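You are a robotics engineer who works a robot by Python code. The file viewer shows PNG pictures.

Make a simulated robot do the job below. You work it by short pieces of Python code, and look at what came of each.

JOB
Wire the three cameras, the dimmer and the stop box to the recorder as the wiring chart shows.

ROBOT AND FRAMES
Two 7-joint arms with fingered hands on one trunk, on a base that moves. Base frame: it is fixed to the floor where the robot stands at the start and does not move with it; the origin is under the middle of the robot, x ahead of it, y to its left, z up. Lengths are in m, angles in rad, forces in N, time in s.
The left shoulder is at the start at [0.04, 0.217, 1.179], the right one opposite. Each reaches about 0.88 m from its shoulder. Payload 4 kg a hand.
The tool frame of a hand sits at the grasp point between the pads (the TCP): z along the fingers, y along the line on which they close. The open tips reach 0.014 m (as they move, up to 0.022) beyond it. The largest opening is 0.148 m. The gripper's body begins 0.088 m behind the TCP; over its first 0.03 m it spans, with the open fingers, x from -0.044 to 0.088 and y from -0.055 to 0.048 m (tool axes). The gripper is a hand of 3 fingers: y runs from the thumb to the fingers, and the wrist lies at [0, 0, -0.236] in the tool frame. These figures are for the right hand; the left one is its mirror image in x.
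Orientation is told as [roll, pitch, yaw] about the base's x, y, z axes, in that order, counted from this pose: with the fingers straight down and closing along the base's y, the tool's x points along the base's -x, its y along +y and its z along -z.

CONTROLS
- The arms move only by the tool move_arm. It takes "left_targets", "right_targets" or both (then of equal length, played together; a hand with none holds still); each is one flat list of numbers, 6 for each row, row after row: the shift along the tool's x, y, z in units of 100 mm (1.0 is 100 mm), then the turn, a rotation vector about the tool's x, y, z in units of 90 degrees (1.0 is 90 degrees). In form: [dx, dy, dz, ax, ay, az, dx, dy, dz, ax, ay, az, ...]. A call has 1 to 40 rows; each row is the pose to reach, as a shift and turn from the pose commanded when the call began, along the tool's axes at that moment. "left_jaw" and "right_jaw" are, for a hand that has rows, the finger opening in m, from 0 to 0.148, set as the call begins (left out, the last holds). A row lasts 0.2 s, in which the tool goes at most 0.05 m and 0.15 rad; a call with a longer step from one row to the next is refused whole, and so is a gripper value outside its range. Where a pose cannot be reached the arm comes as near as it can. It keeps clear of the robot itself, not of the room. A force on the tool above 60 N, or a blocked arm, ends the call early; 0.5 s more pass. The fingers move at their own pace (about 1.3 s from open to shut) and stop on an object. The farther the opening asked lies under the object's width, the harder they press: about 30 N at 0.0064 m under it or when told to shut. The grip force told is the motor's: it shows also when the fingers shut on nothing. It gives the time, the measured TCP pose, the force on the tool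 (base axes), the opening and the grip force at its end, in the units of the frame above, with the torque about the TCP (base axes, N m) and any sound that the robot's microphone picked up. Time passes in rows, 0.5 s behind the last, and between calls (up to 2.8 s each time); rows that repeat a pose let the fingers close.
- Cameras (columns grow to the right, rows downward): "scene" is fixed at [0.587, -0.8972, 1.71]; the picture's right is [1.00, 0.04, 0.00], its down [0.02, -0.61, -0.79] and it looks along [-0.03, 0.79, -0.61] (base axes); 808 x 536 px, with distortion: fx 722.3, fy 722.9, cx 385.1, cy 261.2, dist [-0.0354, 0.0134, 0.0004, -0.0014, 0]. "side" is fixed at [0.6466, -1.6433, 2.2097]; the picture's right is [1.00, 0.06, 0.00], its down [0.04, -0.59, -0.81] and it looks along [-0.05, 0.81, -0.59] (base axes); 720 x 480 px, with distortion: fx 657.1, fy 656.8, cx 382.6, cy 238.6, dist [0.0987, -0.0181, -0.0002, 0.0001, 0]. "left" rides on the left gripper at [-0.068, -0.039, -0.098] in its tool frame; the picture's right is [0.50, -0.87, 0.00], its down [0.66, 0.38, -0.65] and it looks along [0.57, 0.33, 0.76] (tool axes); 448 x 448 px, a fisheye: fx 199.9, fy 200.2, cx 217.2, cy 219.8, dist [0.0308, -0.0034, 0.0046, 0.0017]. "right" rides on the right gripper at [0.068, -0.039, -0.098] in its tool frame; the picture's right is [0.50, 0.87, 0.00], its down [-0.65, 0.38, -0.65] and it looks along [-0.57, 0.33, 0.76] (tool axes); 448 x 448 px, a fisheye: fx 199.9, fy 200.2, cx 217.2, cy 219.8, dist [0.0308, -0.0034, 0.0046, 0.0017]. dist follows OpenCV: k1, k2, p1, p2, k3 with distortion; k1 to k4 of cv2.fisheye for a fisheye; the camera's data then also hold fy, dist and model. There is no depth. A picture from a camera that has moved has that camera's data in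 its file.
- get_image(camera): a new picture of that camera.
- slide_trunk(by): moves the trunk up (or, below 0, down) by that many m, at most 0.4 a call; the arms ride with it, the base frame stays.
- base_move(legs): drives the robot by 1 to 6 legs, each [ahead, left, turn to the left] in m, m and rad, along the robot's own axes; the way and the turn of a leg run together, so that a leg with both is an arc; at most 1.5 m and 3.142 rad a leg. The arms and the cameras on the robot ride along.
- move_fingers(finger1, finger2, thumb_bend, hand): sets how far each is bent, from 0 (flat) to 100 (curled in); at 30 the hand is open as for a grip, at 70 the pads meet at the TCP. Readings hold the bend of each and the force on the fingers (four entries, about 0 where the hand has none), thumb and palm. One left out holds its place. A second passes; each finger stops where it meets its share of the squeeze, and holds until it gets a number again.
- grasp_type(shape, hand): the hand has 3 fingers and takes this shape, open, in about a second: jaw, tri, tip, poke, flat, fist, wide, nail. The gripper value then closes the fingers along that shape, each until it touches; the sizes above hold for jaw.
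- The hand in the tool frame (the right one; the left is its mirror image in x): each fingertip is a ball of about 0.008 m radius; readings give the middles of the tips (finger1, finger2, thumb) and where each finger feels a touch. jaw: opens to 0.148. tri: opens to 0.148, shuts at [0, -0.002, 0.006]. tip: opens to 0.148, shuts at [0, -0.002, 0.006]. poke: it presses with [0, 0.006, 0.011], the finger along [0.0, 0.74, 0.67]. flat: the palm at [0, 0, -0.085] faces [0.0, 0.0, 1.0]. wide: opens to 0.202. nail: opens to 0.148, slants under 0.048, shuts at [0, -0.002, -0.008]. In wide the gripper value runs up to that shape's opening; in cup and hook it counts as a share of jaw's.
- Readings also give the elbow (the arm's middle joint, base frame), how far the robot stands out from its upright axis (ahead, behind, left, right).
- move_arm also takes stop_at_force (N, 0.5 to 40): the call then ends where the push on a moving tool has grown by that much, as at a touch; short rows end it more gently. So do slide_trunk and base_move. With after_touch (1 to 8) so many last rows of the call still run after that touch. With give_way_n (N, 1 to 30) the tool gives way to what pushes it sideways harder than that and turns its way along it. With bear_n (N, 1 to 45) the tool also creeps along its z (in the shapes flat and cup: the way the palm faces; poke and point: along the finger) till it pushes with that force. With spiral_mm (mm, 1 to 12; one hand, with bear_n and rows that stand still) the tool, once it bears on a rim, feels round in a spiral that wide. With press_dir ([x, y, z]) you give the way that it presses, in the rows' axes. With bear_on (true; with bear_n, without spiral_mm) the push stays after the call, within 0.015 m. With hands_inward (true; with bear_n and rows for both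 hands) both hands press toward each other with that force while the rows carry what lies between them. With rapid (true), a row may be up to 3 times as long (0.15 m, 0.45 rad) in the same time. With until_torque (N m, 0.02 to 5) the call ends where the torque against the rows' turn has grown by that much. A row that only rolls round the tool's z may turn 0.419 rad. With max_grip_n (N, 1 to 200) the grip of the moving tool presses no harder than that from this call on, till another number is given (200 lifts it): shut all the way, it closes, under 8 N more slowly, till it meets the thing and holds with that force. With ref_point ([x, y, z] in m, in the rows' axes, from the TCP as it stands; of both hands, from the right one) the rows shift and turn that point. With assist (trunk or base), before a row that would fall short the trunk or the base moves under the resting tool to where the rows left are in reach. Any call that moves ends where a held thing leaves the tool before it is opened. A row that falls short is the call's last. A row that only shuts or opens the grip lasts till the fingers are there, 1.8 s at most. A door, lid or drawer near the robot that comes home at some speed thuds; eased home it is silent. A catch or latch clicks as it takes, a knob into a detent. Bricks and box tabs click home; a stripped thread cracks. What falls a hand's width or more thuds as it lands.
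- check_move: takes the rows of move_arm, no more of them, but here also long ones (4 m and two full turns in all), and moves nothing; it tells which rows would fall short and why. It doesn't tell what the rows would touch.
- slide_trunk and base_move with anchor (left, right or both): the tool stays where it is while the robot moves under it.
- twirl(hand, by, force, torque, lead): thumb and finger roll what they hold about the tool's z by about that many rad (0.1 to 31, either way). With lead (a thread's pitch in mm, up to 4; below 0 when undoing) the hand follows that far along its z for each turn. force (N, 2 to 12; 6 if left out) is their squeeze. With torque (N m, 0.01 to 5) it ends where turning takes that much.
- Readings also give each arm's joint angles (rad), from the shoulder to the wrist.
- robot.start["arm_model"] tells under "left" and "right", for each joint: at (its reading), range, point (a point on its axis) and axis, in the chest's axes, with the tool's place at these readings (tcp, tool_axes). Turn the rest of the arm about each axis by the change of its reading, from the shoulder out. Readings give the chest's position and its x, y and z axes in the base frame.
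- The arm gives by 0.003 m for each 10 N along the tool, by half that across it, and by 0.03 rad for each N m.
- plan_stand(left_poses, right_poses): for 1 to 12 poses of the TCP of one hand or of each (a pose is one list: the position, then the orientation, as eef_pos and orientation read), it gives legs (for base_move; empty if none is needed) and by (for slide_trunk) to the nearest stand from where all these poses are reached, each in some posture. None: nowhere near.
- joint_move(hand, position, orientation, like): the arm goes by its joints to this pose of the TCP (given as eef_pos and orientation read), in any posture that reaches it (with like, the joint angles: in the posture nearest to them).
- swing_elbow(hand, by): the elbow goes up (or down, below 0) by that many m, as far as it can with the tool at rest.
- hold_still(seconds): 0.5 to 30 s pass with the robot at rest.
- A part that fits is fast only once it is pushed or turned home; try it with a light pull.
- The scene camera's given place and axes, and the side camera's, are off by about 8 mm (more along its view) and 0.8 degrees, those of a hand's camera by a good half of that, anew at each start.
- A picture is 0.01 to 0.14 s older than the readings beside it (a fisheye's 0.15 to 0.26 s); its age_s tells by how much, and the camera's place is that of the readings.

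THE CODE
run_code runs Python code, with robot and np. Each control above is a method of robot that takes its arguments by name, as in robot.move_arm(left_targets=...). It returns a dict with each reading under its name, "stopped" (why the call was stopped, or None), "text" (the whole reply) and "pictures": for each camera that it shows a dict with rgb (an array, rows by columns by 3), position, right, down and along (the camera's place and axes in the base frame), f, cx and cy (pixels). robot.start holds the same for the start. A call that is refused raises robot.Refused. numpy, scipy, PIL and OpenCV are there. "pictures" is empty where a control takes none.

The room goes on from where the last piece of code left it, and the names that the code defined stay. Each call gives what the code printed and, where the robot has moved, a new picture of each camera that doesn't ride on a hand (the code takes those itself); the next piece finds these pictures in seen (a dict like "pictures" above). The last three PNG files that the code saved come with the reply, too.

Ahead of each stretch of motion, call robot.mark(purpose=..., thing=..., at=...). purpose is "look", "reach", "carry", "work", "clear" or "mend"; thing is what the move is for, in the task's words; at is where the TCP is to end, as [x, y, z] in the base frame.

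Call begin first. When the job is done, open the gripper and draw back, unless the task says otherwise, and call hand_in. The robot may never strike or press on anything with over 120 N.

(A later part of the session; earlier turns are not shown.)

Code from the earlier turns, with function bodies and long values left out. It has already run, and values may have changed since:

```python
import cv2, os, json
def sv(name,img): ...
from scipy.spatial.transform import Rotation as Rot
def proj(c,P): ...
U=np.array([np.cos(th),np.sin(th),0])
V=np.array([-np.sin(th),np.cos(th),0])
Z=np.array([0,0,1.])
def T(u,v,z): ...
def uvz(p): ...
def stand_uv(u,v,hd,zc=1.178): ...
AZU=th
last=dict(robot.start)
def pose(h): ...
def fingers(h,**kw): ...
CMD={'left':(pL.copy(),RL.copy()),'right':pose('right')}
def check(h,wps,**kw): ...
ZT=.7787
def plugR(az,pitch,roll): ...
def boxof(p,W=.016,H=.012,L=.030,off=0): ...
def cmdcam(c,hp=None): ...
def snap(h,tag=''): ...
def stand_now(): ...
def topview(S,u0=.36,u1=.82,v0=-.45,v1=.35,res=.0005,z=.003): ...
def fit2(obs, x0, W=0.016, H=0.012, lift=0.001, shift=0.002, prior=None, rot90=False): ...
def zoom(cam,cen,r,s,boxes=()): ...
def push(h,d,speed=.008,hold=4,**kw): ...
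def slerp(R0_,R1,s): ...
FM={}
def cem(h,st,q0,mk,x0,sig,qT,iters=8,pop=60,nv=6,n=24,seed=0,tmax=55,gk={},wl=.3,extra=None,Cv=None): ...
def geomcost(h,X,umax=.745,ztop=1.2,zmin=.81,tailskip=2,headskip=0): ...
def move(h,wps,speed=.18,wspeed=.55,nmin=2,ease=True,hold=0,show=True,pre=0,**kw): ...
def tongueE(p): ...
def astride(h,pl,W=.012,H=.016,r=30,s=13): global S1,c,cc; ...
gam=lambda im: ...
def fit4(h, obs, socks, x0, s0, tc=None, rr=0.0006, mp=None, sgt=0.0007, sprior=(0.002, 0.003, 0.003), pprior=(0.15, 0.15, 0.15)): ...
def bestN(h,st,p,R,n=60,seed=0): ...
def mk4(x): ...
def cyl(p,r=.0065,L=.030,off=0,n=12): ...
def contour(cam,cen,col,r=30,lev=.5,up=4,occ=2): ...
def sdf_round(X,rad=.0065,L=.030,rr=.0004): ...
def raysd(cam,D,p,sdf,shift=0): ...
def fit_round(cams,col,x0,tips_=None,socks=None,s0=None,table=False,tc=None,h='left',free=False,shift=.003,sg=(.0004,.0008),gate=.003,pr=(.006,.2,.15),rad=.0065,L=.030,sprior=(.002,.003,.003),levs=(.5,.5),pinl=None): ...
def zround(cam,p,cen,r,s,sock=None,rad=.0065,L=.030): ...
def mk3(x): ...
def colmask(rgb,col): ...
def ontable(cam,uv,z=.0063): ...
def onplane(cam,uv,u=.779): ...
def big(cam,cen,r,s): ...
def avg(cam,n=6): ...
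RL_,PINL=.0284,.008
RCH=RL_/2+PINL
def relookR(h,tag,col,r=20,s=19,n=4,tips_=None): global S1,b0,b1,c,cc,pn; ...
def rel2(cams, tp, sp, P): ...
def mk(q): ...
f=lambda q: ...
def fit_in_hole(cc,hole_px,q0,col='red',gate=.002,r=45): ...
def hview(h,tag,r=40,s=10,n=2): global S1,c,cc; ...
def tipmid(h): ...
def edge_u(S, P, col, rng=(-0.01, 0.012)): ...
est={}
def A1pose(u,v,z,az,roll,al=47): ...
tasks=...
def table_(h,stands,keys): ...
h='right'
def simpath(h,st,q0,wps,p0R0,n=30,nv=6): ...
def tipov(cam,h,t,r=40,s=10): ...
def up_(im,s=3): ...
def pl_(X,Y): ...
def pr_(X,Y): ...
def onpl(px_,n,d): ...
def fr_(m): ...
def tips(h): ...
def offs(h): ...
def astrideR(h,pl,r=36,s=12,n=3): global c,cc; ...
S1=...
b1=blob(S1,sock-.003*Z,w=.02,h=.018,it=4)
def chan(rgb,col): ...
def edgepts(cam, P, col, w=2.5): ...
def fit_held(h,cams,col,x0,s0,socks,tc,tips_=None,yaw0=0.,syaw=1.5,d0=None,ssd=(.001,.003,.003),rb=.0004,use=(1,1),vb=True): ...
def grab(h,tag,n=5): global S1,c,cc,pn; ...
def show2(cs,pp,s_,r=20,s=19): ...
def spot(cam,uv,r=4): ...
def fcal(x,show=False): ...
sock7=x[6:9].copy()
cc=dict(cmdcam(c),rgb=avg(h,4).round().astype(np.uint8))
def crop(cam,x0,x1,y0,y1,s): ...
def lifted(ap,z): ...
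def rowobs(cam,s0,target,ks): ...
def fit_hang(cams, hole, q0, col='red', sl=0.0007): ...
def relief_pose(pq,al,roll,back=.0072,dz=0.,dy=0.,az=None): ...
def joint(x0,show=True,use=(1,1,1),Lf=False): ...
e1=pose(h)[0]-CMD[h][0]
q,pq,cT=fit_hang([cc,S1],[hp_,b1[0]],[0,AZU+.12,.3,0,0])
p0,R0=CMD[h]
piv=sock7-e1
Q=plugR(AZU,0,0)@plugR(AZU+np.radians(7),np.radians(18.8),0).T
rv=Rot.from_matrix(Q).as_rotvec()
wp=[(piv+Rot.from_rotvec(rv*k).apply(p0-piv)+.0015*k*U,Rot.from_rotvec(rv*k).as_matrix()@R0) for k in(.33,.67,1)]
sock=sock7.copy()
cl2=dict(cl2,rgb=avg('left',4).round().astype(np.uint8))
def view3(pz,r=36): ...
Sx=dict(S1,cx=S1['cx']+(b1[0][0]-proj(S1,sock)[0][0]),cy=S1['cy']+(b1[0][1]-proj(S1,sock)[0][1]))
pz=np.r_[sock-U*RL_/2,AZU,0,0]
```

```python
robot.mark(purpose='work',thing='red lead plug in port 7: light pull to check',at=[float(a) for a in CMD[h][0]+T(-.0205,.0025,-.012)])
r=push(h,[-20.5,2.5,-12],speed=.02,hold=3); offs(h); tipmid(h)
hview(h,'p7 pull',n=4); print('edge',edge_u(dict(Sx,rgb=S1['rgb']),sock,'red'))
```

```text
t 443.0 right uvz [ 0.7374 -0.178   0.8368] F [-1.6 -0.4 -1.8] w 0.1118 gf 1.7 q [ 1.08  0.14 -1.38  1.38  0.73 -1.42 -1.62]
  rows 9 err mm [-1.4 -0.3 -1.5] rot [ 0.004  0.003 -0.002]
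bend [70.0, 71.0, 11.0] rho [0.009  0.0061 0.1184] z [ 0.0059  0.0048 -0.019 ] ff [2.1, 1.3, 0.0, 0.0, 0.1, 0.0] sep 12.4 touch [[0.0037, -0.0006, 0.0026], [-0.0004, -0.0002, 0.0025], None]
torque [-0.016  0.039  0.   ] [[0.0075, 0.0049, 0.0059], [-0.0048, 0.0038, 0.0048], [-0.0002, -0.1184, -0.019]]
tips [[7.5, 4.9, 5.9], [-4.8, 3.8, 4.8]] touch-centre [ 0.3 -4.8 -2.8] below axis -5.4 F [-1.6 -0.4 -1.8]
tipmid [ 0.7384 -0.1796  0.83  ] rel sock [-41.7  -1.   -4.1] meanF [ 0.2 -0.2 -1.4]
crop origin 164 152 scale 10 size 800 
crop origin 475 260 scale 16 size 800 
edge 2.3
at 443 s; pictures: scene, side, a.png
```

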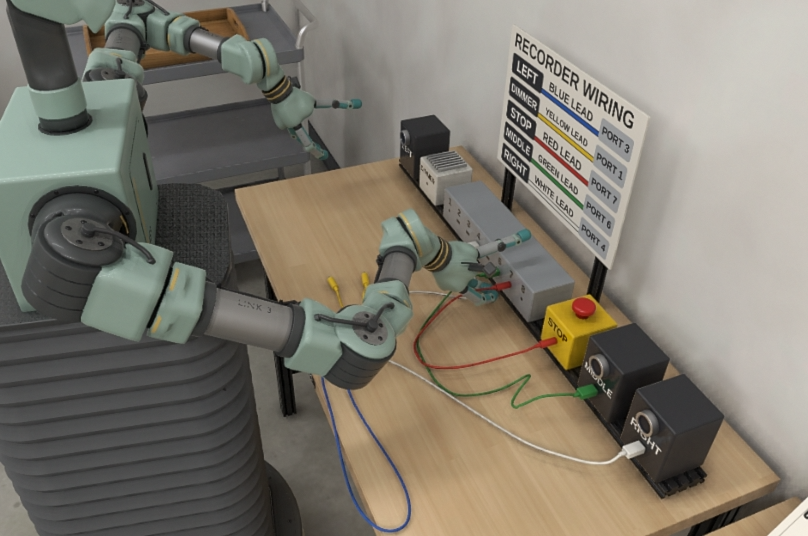

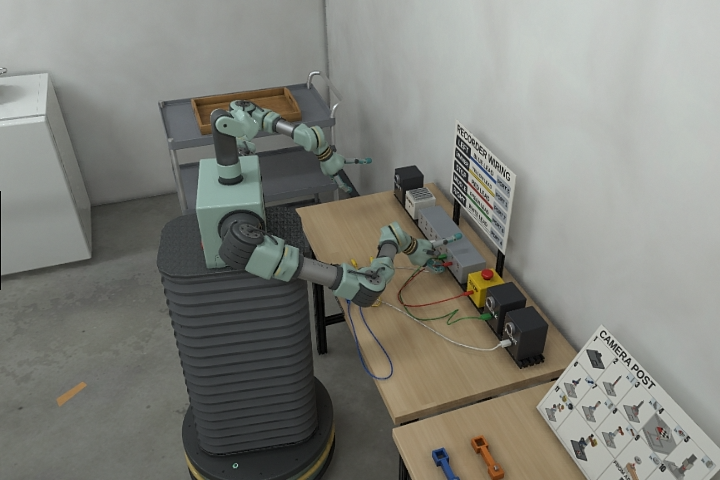

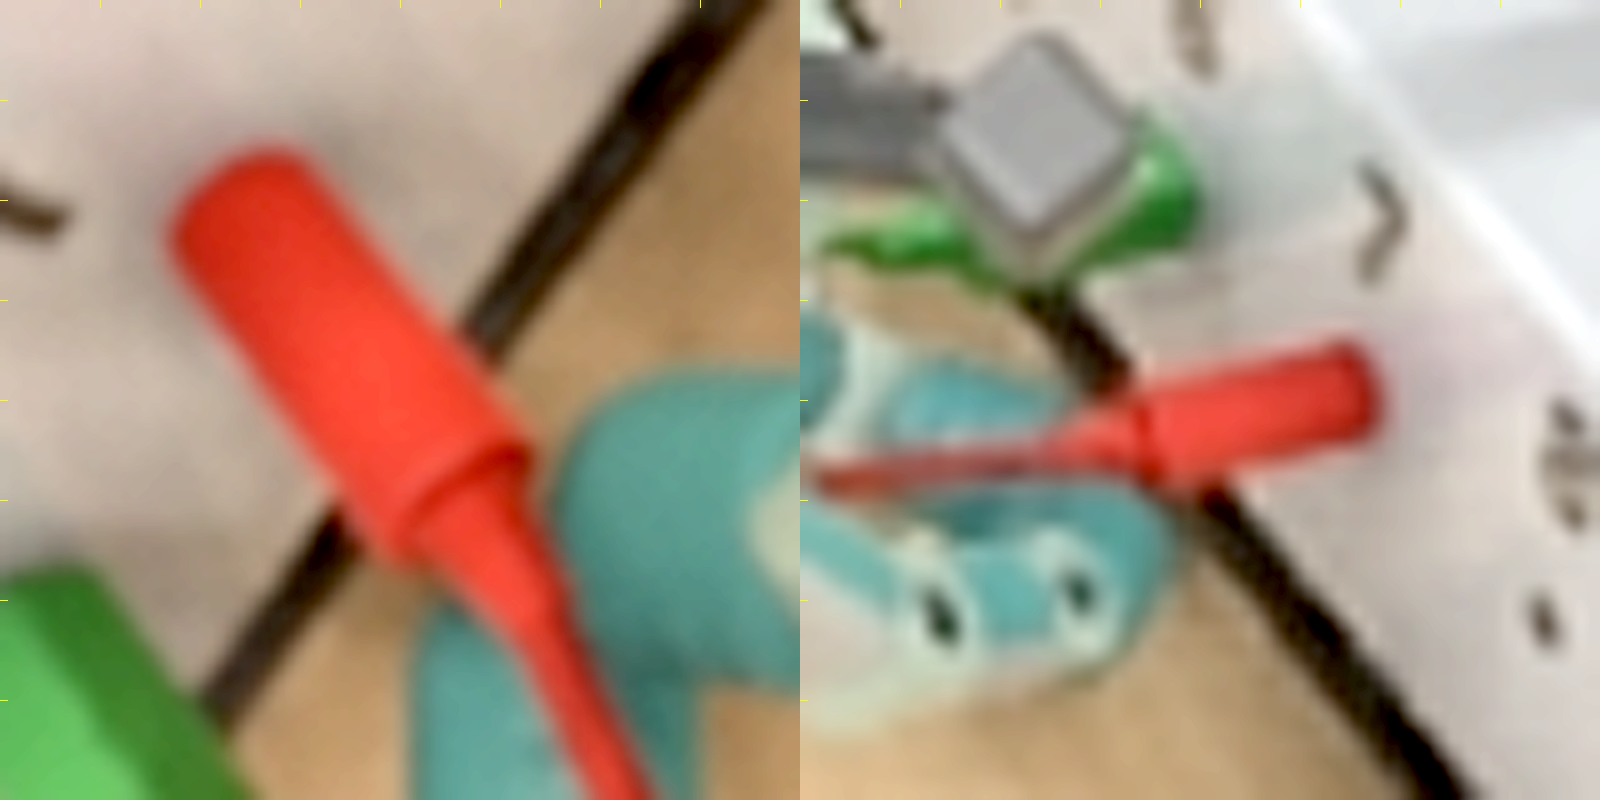

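```python
import inspect
print({k:(uvz(v[0]).round(3) if isinstance(v,tuple) else v) for k,v in tasks.items()})
print({k:np.round(v,4) for k,v in est.items()})
```

```text
{'r2': array([0.572, 0.044, 0.796]), 'y2': array([ 0.549, -0.021,  0.796]), 'y1': array([ 0.486, -0.011,  0.796]), 'b2': array([ 0.445, -0.199,  0.796]), 'b1': array([ 0.404, -0.199,  0.796]), 'p7': array([ 0.754, -0.185,  0.842]), 'p3L': array([0.749, 0.002, 0.835]), 'p1': array([0.754, 0.083, 0.842]), 'p1r': array([0.754, 0.086, 0.842]), 'DIM': array([0.754, 0.198, 0.842]), 'LEFT': array([0.749, 0.313, 0.835])}
{'r2': array([ 0.5055,  0.2687,  0.7851,  1.6227, -0.0046,  0.    ]), 'y2': array([0.5101, 0.2058, 0.7855, 1.8128, 0.0075, 0.    ]), 'y1': array([0.4471, 0.1891, 0.7856, 2.0463, 0.0106, 0.    ])}
at 443 s; pictures: none, as the robot has not moved
```

```python
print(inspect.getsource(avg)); 
S=avg('scene',6)
sv('a.png',topview(S,.34,.86,-.62,.42,res=.0008))
cR=snap('right'); cL=snap('left')
sv('b.png',np.hstack([cv2.resize(cR['rgb'],None,fx=1.6,fy=1.6),cv2.resize(cL['rgb'],None,fx=1.6,fy=1.6)]))
sv('c.png',cv2.resize(S['rgb'],None,fx=1.6,fy=1.6,interpolation=cv2.INTER_CUBIC))
```

```text
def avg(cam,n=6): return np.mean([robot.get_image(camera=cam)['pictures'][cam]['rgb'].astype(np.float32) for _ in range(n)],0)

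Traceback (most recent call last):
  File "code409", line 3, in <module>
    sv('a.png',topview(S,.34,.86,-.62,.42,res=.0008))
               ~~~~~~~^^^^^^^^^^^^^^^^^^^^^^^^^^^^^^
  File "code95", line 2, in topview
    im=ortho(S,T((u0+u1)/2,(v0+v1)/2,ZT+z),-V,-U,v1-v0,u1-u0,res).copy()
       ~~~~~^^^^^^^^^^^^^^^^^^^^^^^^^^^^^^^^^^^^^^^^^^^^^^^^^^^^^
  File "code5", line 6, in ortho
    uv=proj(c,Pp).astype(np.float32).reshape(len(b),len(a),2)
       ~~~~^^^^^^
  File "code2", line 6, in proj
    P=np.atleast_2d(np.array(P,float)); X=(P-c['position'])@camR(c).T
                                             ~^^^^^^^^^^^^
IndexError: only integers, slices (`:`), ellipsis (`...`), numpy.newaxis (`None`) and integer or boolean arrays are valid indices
at 443 s; pictures: none, as the robot has not moved
```

```python
def scene(n=6,cam='scene'):
    c=dict(robot.get_image(camera=cam)['pictures'][cam]); c['rgb']=np.clip(avg(cam,n),0,255).astype(np.uint8); return c
S=scene()
print(S.keys())
sv('a.png',topview(S,.34,.86,-.62,.42,res=.0008))
cR=snap('right'); cL=snap('left')
sv('b.png',np.hstack([cv2.resize(cR['rgb'],None,fx=1.6,fy=1.6),cv2.resize(cL['rgb'],None,fx=1.6,fy=1.6)]))
sv('c.png',cv2.resize(S['rgb'],None,fx=1.6,fy=1.6,interpolation=cv2.INTER_CUBIC))
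```

```text
dict_keys(['position', 'right', 'down', 'along', 'f', 'cx', 'cy', 'fy', 'dist', 'model', 'age_s', 'rgb'])
at 443 s; pictures: a.png, b.png, c.png
```

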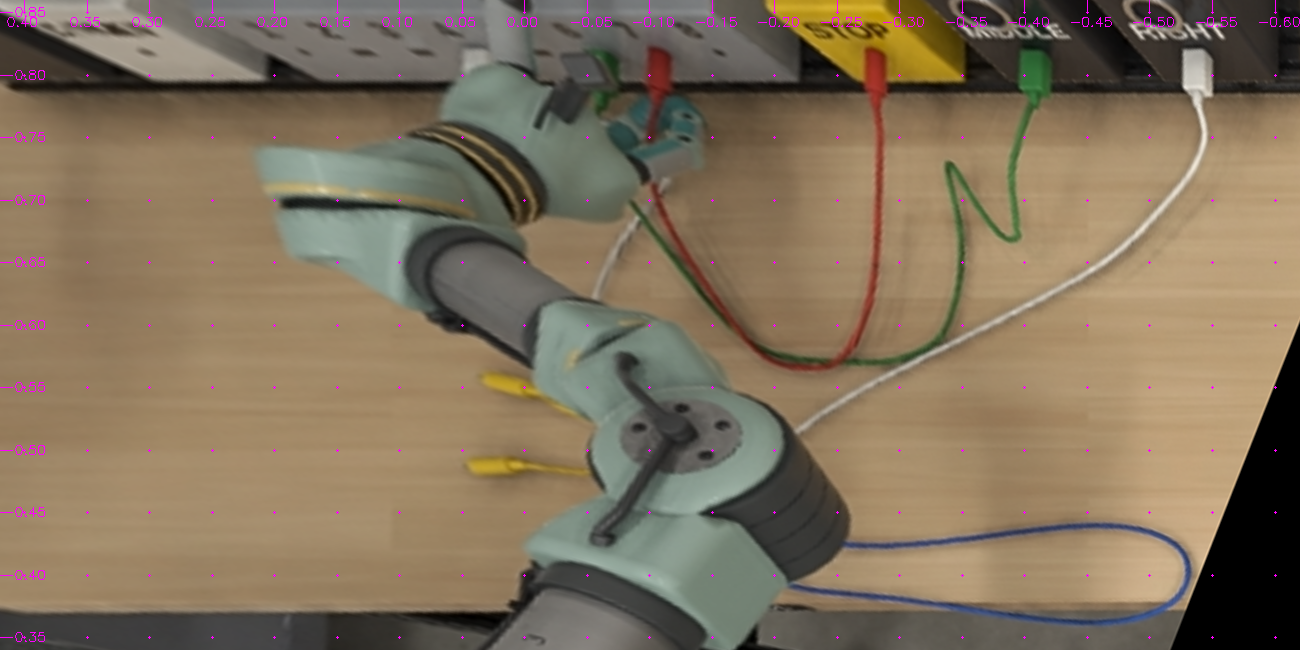

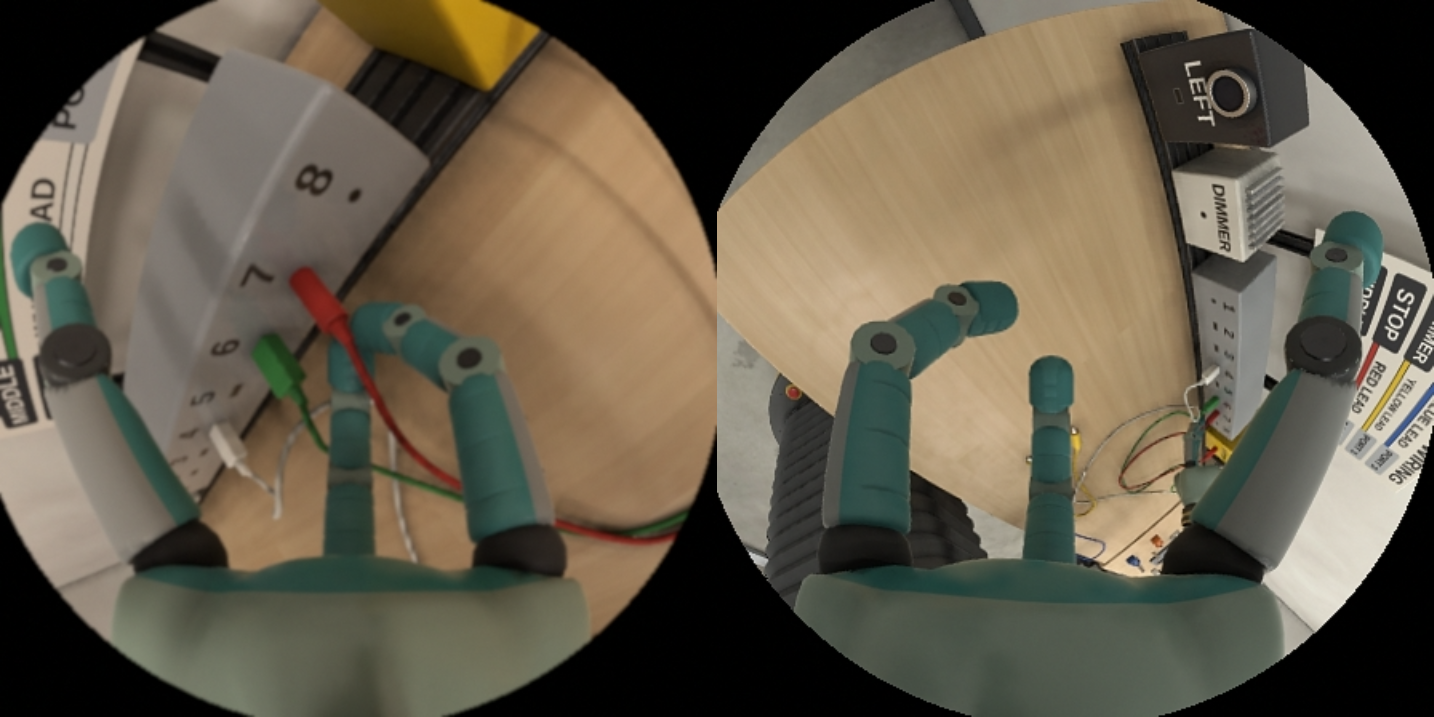

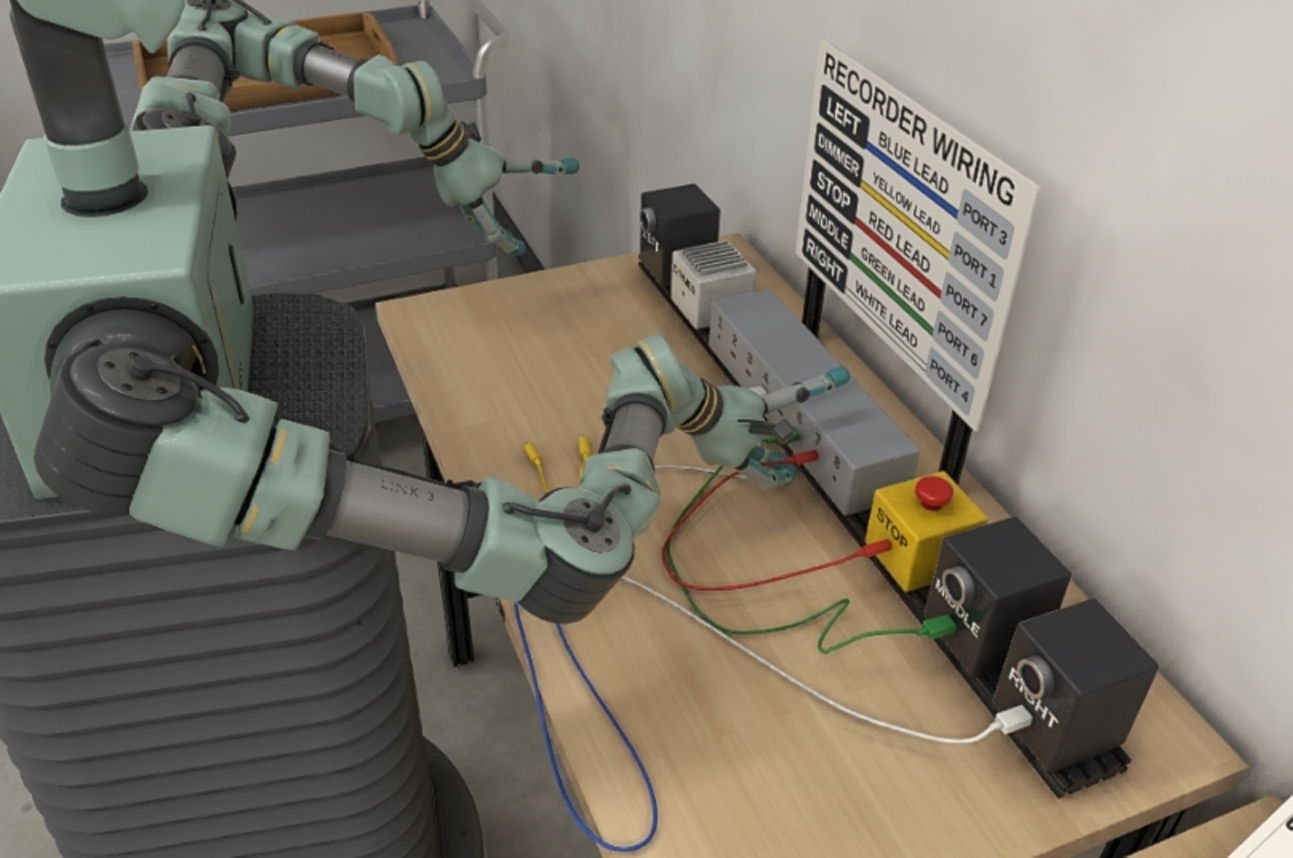

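```python
im=cR['rgb'][150:370,120:400]
sv('a.png',cv2.resize(im,None,fx=4.5,fy=4.5,interpolation=cv2.INTER_CUBIC))
im=S['rgb'][230:350,400:560]
sv('b.png',cv2.resize(im,None,fx=7,fy=7,interpolation=cv2.INTER_CUBIC))
im=cL['rgb'][220:340,250:360]
sv('c.png',cv2.resize(im,None,fx=8,fy=8,interpolation=cv2.INTER_CUBIC))
h='right'; tips(h); print(uvz(pose(h)[0]),last['right_joints'] if 'right_joints' in last else [k for k in last.keys()])
```

```text
bend [70.0, 71.0, 11.0] rho [0.009  0.0061 0.1184] z [ 0.0059  0.0048 -0.019 ] ff [2.1, 1.3, 0.0, 0.0, 0.1, 0.0] sep 12.4 touch [[0.0037, -0.0006, 0.0026], [-0.0004, -0.0002, 0.0025], None]
[ 0.7374 -0.178   0.8368] ['stopped', 'text', 'clock', 'left_eef_pos', 'left_orientation', 'left_contact_force', 'left_torque', 'left_grip_width', 'left_gripper_force', 'left_shape', 'left_bend', 'left_finger forces', 'left_fingertips', 'left_joint angles', 'left_elbow', 'right_eef_pos', 'right_orientation', 'right_contact_force', 'right_torque', 'right_grip_width', 'right_gripper_force', 'right_shape', 'right_bend', 'right_finger forces', 'right_fingertips', 'right_joint angles', 'right_elbow', 'trunk travel left (down, up)', 'robot x, y, heading', 'stands out', 'chest position', 'chest axes', 'pictures', 'arm_model', 'left_mean force', 'right_mean force', "left joints allow a turn about the tool's z of", 'left_touch', 'cut short', 'stopped in row 11 (left hand)', 'stopped in row 4 (left hand)', 'stopped in row 8 (left hand)', 'heard', 'stopped in row 5 (left hand)', 'stopped in row 10 (left hand)', 'stopped in row 6 (left hand)', 'stopped in row 9 (left hand)', "right joints allow a turn about the tool's z of", 'right_touch', 'stopped in row 7 (right hand)', 'stopped in row 4 (right hand)']
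at 443 s; pictures: a.png, b.png, c.png
```

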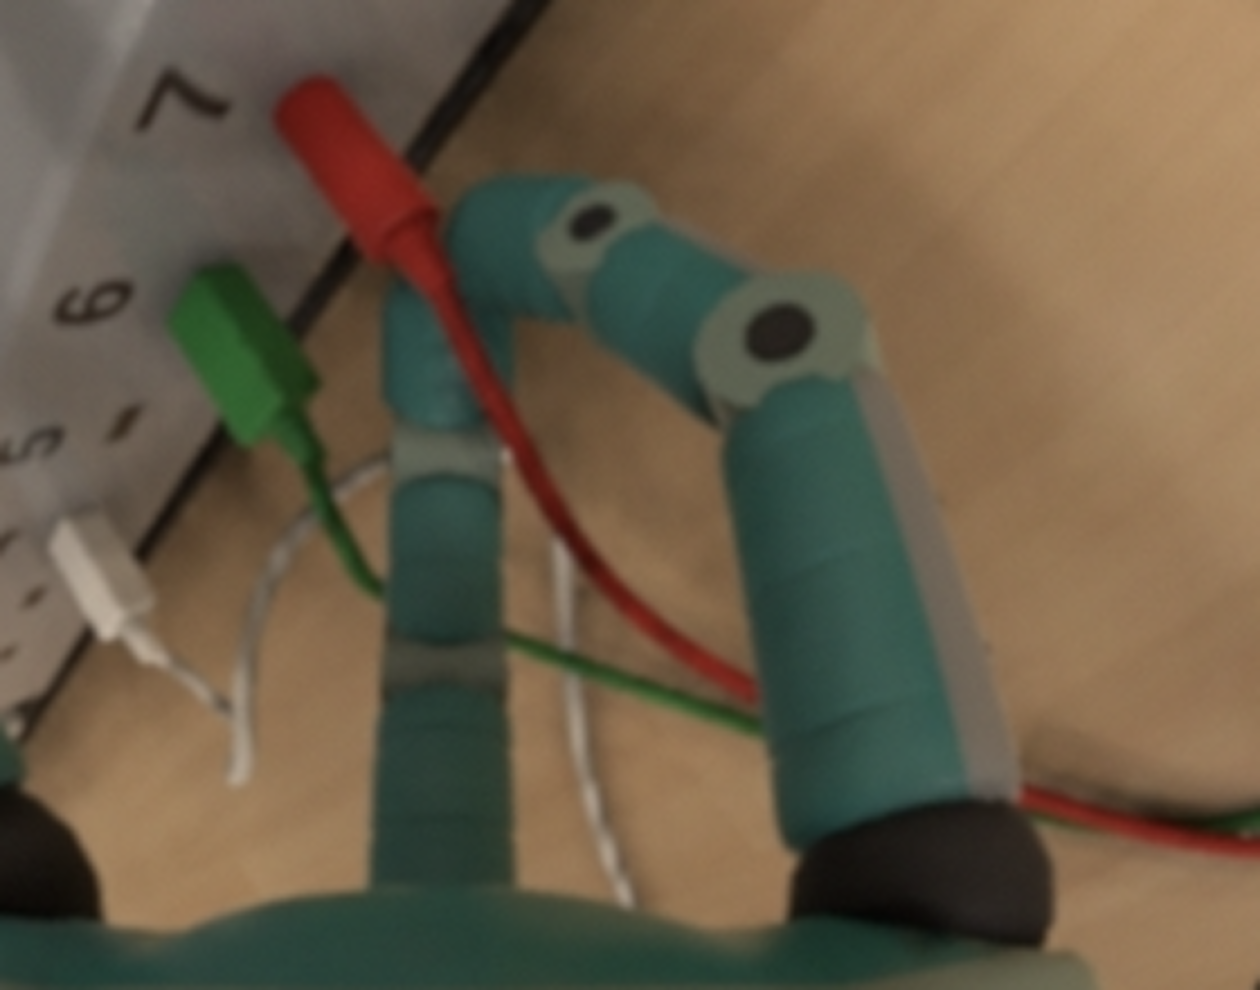

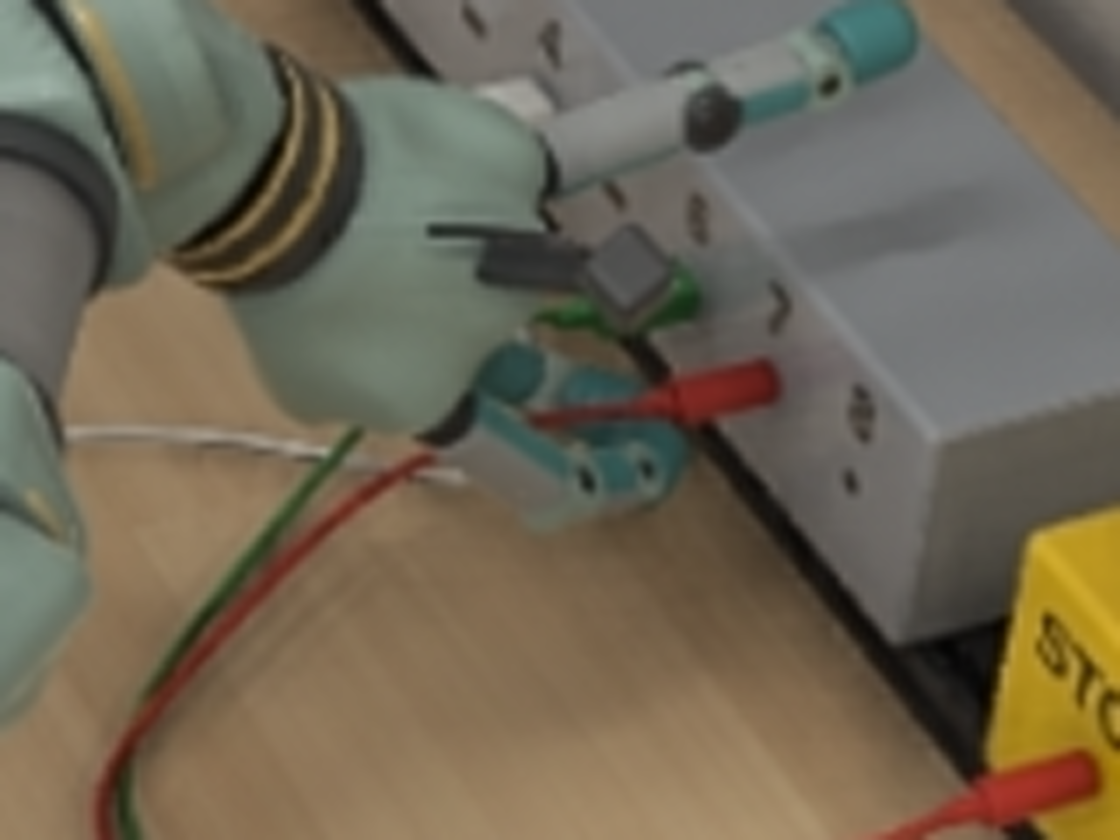

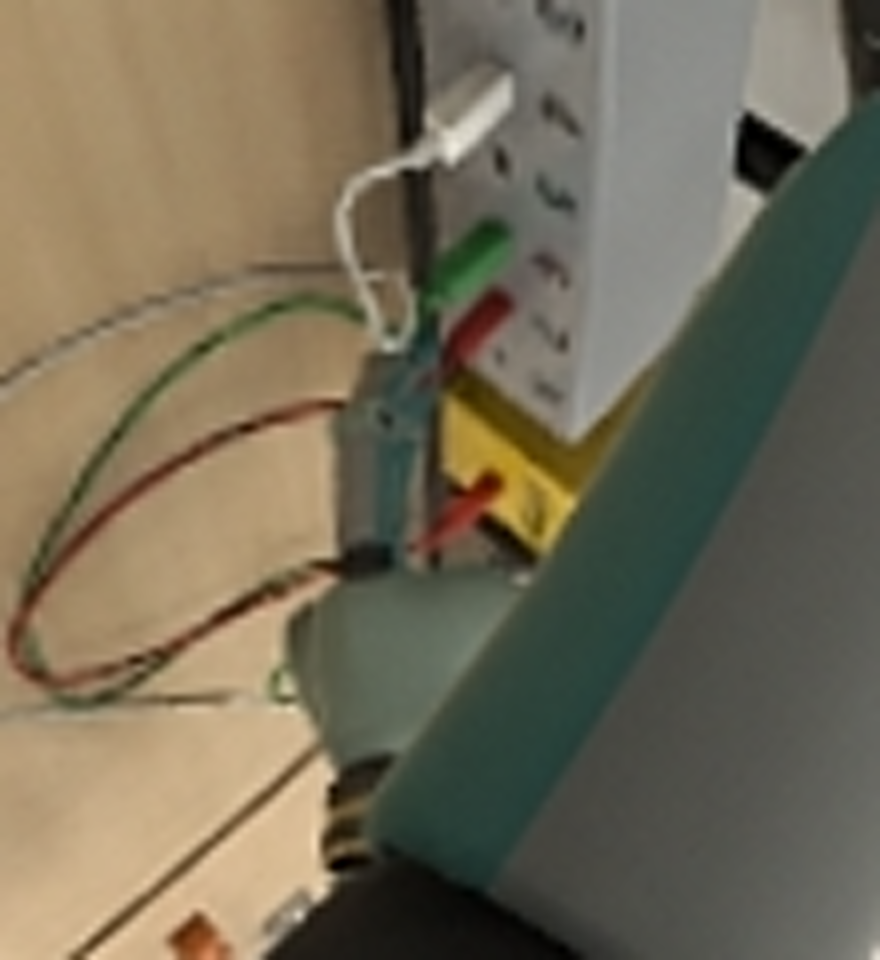

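```python
h='right'; st=stand_now(); q0=np.array(last['right_joint angles'])
print(uvz(CMD[h][0]-pose(h)[0])*1e3, FM[h]['rg'].round(2).tolist())
pb2=np.r_[T(.445,-.179,ZT+.009),AZU+np.radians(90),0,0]
for roll in(-15,0,15):
    p,R=A1pose(.445,-.179-.0225,ZT+.010,90,roll,47)
    print(roll,uvz(p),bestN(h,st,p,R))
for stv,hd in[(.2,.41),(.25,.41),(.3,.41),(.35,.41),(.3,.2),(.3,.0),(.35,.1),(.4,0.)]:
    s_=stand_uv(.07,stv,hd)
    print(stv,hd,{k:{a:b[0] for a,b in bestN(h,s_,*tasks[k]).items()} for k in('p3L','y2','y1','p1','DIM','b1','LEFT')})
```

```text
[1.4421 0.3456 1.5374] [[-1.15, 2.97], [-0.4, 2.57], [-2.57, 2.57], [0.03, 2.51], [-2.86, 2.86], [-2.86, 2.86], [-3.0, 3.0]]
-15 [ 0.4431 -0.2022  0.7959] {1: (0.52, [0.44, 0.64, -0.8, 2.0, -2.22, 1.28, -1.38]), -1: (0.52, [0.43, 0.64, -0.78, 2.0, 1.64, -1.3, 2.48])}
0 [ 0.445  -0.2022  0.7962] {1: (0.66, [0.51, 0.56, -0.76, 1.86, -2.18, 1.56, -1.39]), -1: (0.64, [1.14, 0.74, -1.72, 1.86, 2.0, -0.73, 2.37])}
15 [ 0.4469 -0.2022  0.7959] {1: (0.84, [0.69, 0.56, -0.95, 1.67, -1.96, 1.58, -1.32]), -1: (0.56, [1.11, 0.66, -1.62, 1.67, 2.31, -1.04, 2.44])}
0.2 0.41 {'p3L': {1: 0.47, -1: 0.47}, 'y2': {1: 0.91, -1: 0.63}, 'y1': {1: 0.8, -1: 0.69}, 'p1': {1: 0.12, -1: 0.83}, 'DIM': {1: 0.09, -1: 0.65}, 'b1': {1: 0.8, -1: 0.26}, 'LEFT': {1: 0.5, -1: 0.5}}
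0.25 0.41 {'p3L': {1: 0.6, -1: 0.6}, 'y2': {1: 1.01, -1: 0.68}, 'y1': {1: 0.89, -1: 0.58}, 'p1': {-1: 0.94}, 'DIM': {-1: 0.77}, 'b1': {1: 0.6, -1: 0.12}, 'LEFT': {1: 0.62, -1: 0.62}}
0.3 0.41 {'p3L': {1: 0.71, -1: 0.71}, 'y2': {1: 1.14, -1: 0.55}, 'y1': {1: 1.01, -1: 0.5}, 'p1': {-1: 0.98}, 'DIM': {-1: 0.89}, 'b1': {1: 0.38, -1: 0.08}, 'LEFT': {1: 0.73, -1: 0.73}}
0.35 0.41 {'p3L': {1: 0.8, -1: 0.81}, 'y2': {1: 1.01, -1: 0.5}, 'y1': {1: 0.86, -1: 0.38}, 'p1': {1: 0.03, -1: 0.99}, 'DIM': {-1: 0.99}, 'b1': {1: 0.07, -1: 0.09}, 'LEFT': {1: 0.83, -1: 0.83}}
0.3 0.2 {'p3L': {1: 0.39, -1: 0.38}, 'y2': {1: 1.12, -1: 0.64}, 'y1': {1: 0.98, -1: 0.51}, 'p1': {1: 0.17, -1: 0.75}, 'DIM': {1: 0.17, -1: 0.6}, 'b1': {1: 0.33, -1: 0.28}, 'LEFT': {1: 0.41, -1: 0.41}}
0.3 0.0 {'p3L': {}, 'y2': {1: 0.82, -1: 0.72}, 'y1': {1: 0.85, -1: 0.64}, 'p1': {1: 0.31, -1: 0.45}, 'DIM': {1: 0.3, -1: 0.31}, 'b1': {1: 0.13, -1: 0.41}, 'LEFT': {}}
0.35 0.1 {'p3L': {1: 0.28, -1: 0.28}, 'y2': {1: 0.77, -1: 0.6}, 'y1': {1: 0.72, -1: 0.53}, 'p1': {1: 0.33, -1: 0.68}, 'DIM': {1: 0.31, -1: 0.55}, 'b1': {}, 'LEFT': {1: 0.3, -1: 0.3}}
0.4 0.0 {'p3L': {}, 'y2': {}, 'y1': {1: 0.31, -1: 0.46}, 'p1': {1: 0.53, -1: 0.58}, 'DIM': {1: 0.48, -1: 0.49}, 'b1': {}, 'LEFT': {}}
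at 443 s; pictures: none, as the robot has not moved
```

```python
p0,R0c=CMD[h]
pP,RP=A1pose(.445,-.179-.0225,ZT+.010,90,0,47)
pH=pP+T(0,-.008,.034); RH=RP
w1=(p0+T(-.010,0,.032),R0c)
def mkp(x):
    o=[w1]
    for s,xx in((.35,x[:6]),(.7,x[6:12])):
        o.append((w1[0]+(pH-w1[0])*s+T(*xx[:3])+Z*.04,Rot.from_rotvec(xx[3:]).as_matrix()@slerp(R0c,RH,s)))
    return o+[(pH,RH)]
qT=np.array([0.6,0.56,-0.85,1.86,-2.1,1.5,-1.35])
simpath(h,st,q0,mkp(np.zeros(12)),CMD[h])
xb,mu,Cv=cem(h,st,q0,mkp,np.zeros(12),[.03,.04,.03,.3,.3,.3]*2,qT,iters=10,gk=dict(umax=.76,ztop=.90,zmin=.82,headskip=3,tailskip=3))
print(xb.round(3)); simpath(h,st,q0,mkp(xb),CMD[h],nv=10)
```

```text
  end [ 1.75  0.54 -2.55  1.95  0.13  0.29 -2.28] sign [ 1 -1  1  1 -1 -1] step 0.57 min|q6| [0.03 1.19 0.02 0.03 0.83 0.51] margin [0.02 0.02 0.02 0.02 0.02 0.02] err 0.1179 T 3.1
9 best 2.14 flip 1.00 step 0.13 L 4.1 popflip 0.94
[-0.063  0.005 -0.024  0.478 -0.182  0.015 -0.082 -0.065  0.003  0.57  -0.153 -0.077]
  end [ 1.19  0.81 -1.68  1.95 -1.53  0.79 -1.11] sign [ 1 -1  1  1  1  1  1 -1  1  1] step 0.49 min|q6| [0.01 0.12 0.01 0.02 0.02 0.01 0.01 0.1  0.01 0.02] margin [0.35 0.02 0.35 0.35 0.35 0.35 0.35 0.02 0.35 0.35] err 0.0160 T 4.1
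at 443 s; pictures: none, as the robot has not moved
```

```python
res=[]
for sd in(1,2):
    xb_,mu_,Cv_=cem(h,st,q0,mkp,xb if sd==1 else np.zeros(12),[.03,.04,.03,.25,.25,.25]*2 if sd==1 else [.05,.06,.04,.45,.45,.45]*2,qT,iters=12,pop=60,nv=10,seed=sd,tmax=40,gk=dict(umax=.76,ztop=.90,zmin=.82,headskip=3,tailskip=3))
    print(xb_.round(3)); simpath(h,st,q0,mkp(xb_),CMD[h],nv=14); res.append(xb_)
```

```text
11 best 2.08 flip 1.00 step 0.13 L 4.1 popflip 1.00
[-0.051 -0.052 -0.024  0.459 -0.051 -0.186 -0.098 -0.096  0.018  0.55  -0.109  0.009]
  end [ 1.16  0.81 -1.63  1.95 -1.56  0.83 -1.11] sign [1 1 1 1 1 1 1 1 1 1 1 1 1 1] step 0.21 min|q6| [0.   0.01 0.01 0.   0.   0.01 0.   0.   0.   0.   0.01 0.   0.   0.  ] margin [0.34 0.34 0.34 0.34 0.34 0.34 0.34 0.34 0.34 0.34 0.34 0.34 0.34 0.34] err 0.0001 T 4.1
11 best 2.17 flip 1.00 step 0.13 L 4.0 popflip 0.98
[-0.06  -0.045 -0.001  0.531 -0.223 -0.065 -0.036 -0.028  0.006  0.345  0.004  0.281]
  end [ 1.45  0.75 -2.05  1.95 -1.2   0.53 -1.21] sign [1 1 1 1 1 1 1 1 1 1 1 1 1 1] step 0.25 min|q6| [0.01 0.04 0.02 0.01 0.01 0.05 0.01 0.01 0.02 0.01 0.02 0.01 0.01 0.01] margin [0.39 0.39 0.39 0.34 0.39 0.39 0.39 0.39 0.39 0.39 0.39 0.28 0.39 0.4 ] err 0.0010 T 4.0
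at 443 s; pictures: none, as the robot has not moved
```

```python
wps=mkp(res[0]); print([uvz(p).round(3) for p,R in wps]); print(check(h,wps,speed=.15)[:400])
robot.mark(purpose='clear',thing='red lead at port 7',at=[float(a) for a in w1[0]])
fingers(h,finger1=62,finger2=62)
robot.mark(purpose='reach',thing='blue lead plug',at=[float(a) for a in pH])
r=move(h,wps,speed=.15)
print(np.round(last['right_joint angles'],2),r['stopped'],uvz(last['right_contact_force']))
```

```text
[array([ 0.729, -0.178,  0.87 ]), array([ 0.579, -0.241,  0.872]), array([ 0.432, -0.297,  0.901]), array([ 0.445, -0.21 ,  0.83 ])]
every row is in reach
right fingertips at the last pose, as now bent (base frame): [[0.498, -0.011, 0.822], [0.487, -0.016, 0.823], [0.465, 0.046, 0.93]]
bend [62.0, 62.0, 11.0] rho [0.0214 0.022  0.1184] z [ 0.006   0.0064 -0.019 ] ff [0.1, 0.1, 0.1, 0.0, 0.0, 0.1] sep 37.3 touch None
t 449.5 right uvz [ 0.4466 -0.2109  0.8306] F [ 0.8  1.  -0.7] w 0.1186 gf 0.2 q [ 1.19  0.81 -1.69  1.95 -1.54  0.77 -1.11]
  rows 23 err mm [ 1.6 -0.7  0.4] rot [0.002 0.001 0.   ]
[ 1.19  0.81 -1.69  1.95 -1.54  0.77 -1.11] None [ 0.7546  0.9801 -0.7   ]
at 449 s; pictures: scene, side
```

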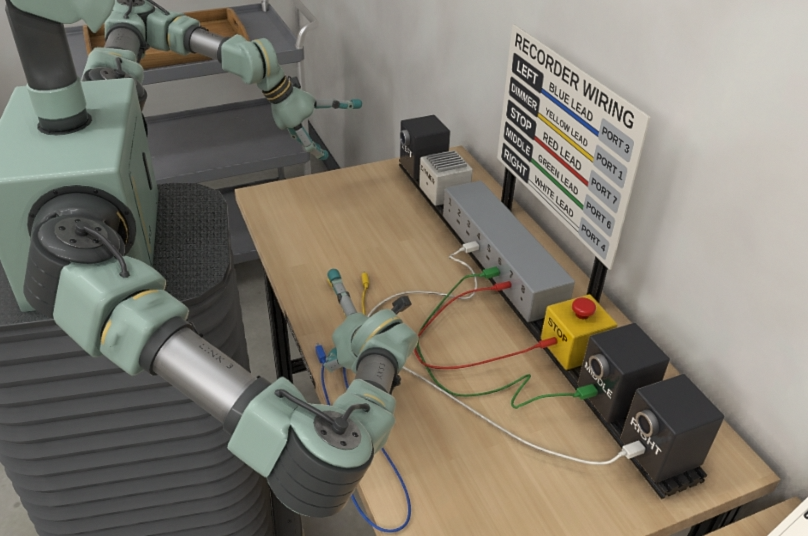

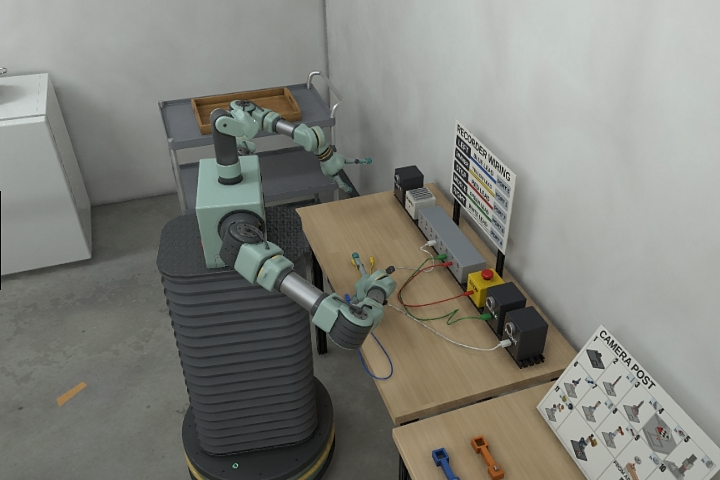

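```python
c=snap(h,'b2'); cc=cmdcam(c); cc=dict(cc,rgb=avg(h,4).round().astype(np.uint8)); cH=cc
bx=[boxof(pb2,.012,.016),tongueE(pb2)]
sv('a.png',np.hstack([gam(zoom(cc,pb2[:3]-.005*V,30,11,bx)),gam(zoom(cc,pb2[:3]-.005*V,30,11))]))
sv('b.png',cv2.resize(cc['rgb'],None,fx=2,fy=2,interpolation=cv2.INTER_CUBIC))
S=scene(); sv('c.png',topview(S,.34,.86,-.62,.42,res=.0008))
```

```text
crop origin 201 157 scale 11 size 660 
crop origin 201 157 scale 11 size 660
at 449 s; pictures: a.png, b.png, c.png
```

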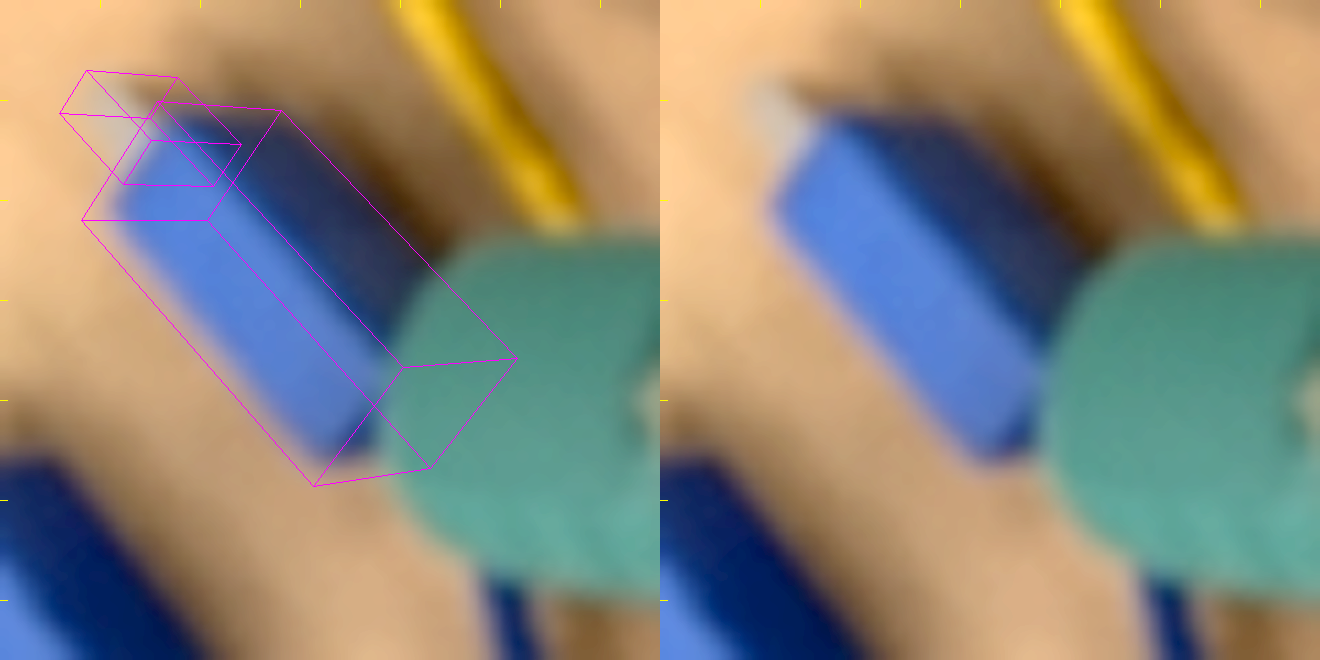

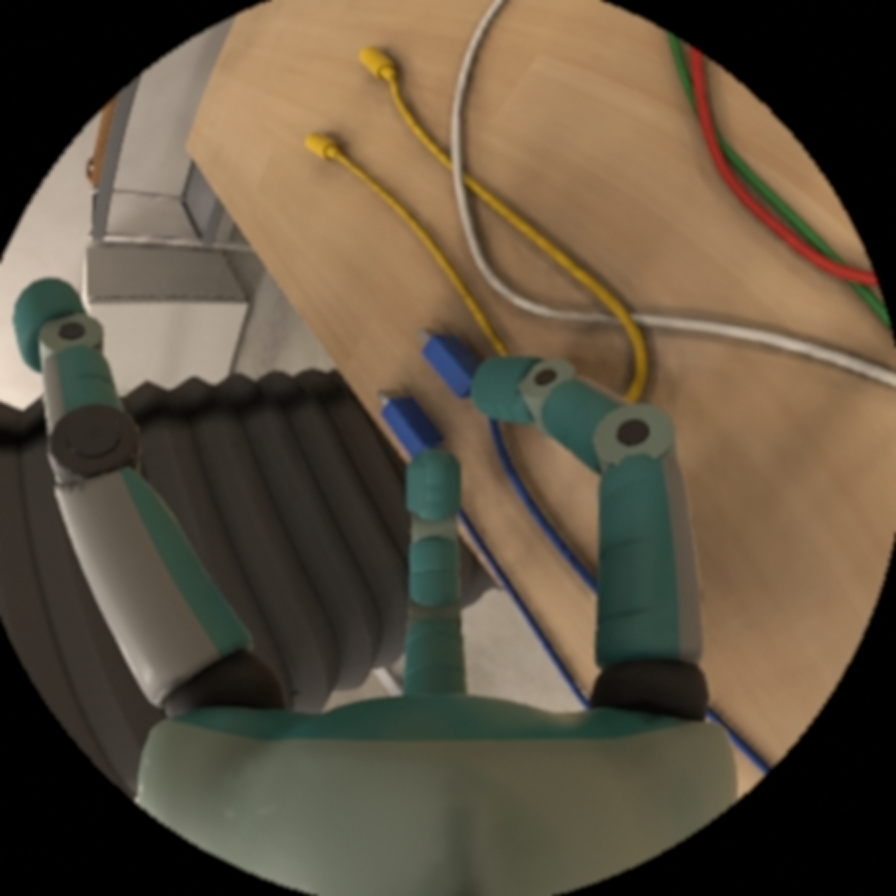

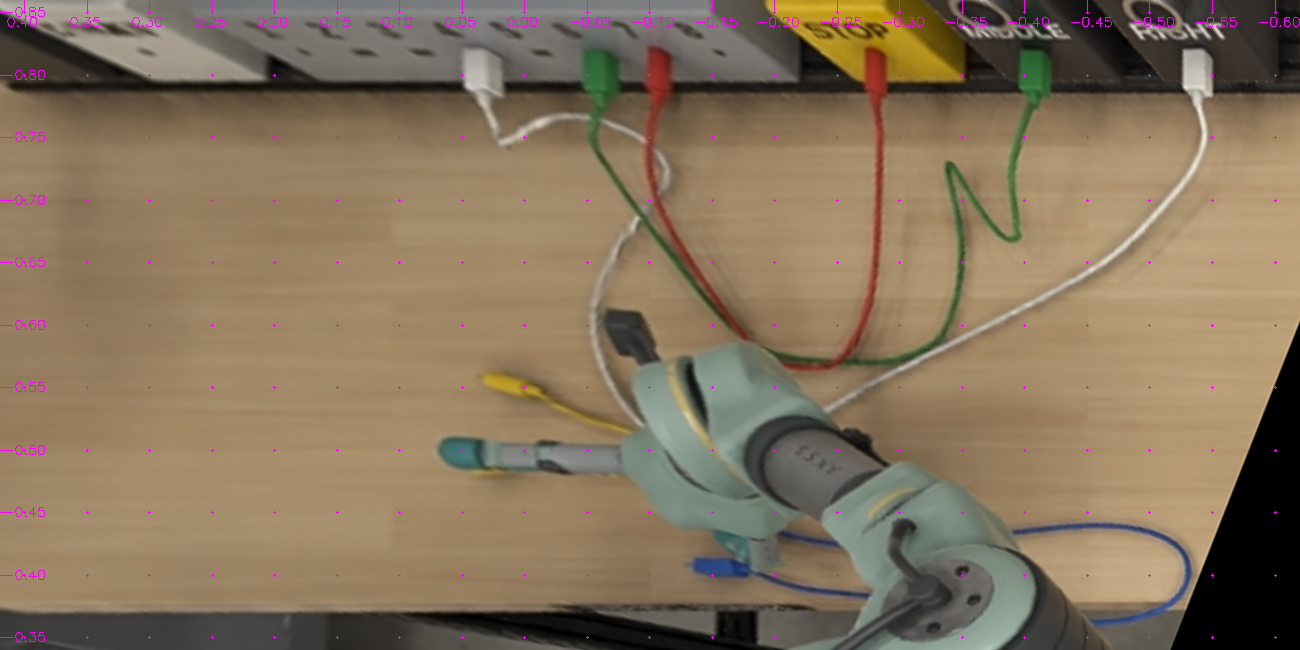

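```python
px=lambda x,y,o=(201,157),s=11:(o[0]+x/s-.5,o[1]+y/s-.5)
o={'fLt':px(113,208),'fRt':px(172,114),'bLt':px(325,470),'fRb':px(278,113),'TLt':px(88,100),'TRt':px(108,72)}
ZT_=ZT
pb=fit2([(cH,o,.5)],pb2,W=.012,H=.016,lift=.001,prior=np.r_[[.01]*3,.2,.05,.03])
bx=[boxof(pb,.012,.016),tongueE(pb)]
sv('a.png',np.hstack([gam(zoom(cH,pb2[:3]-.005*V,30,11,bx)),gam(zoom(cH,pb2[:3]-.005*V,30,11))]))
```

```text
centre [ 0.4448 -0.1784  0.7853] az 88.9 pitch -0.0 roll 0.1 rms 1.07 sd [0.8 0.4 1.1] [1.1 1.4 1.4] shift []
crop origin 201 157 scale 11 size 660 
crop origin 201 157 scale 11 size 660 
at 449 s; pictures: a.png
```

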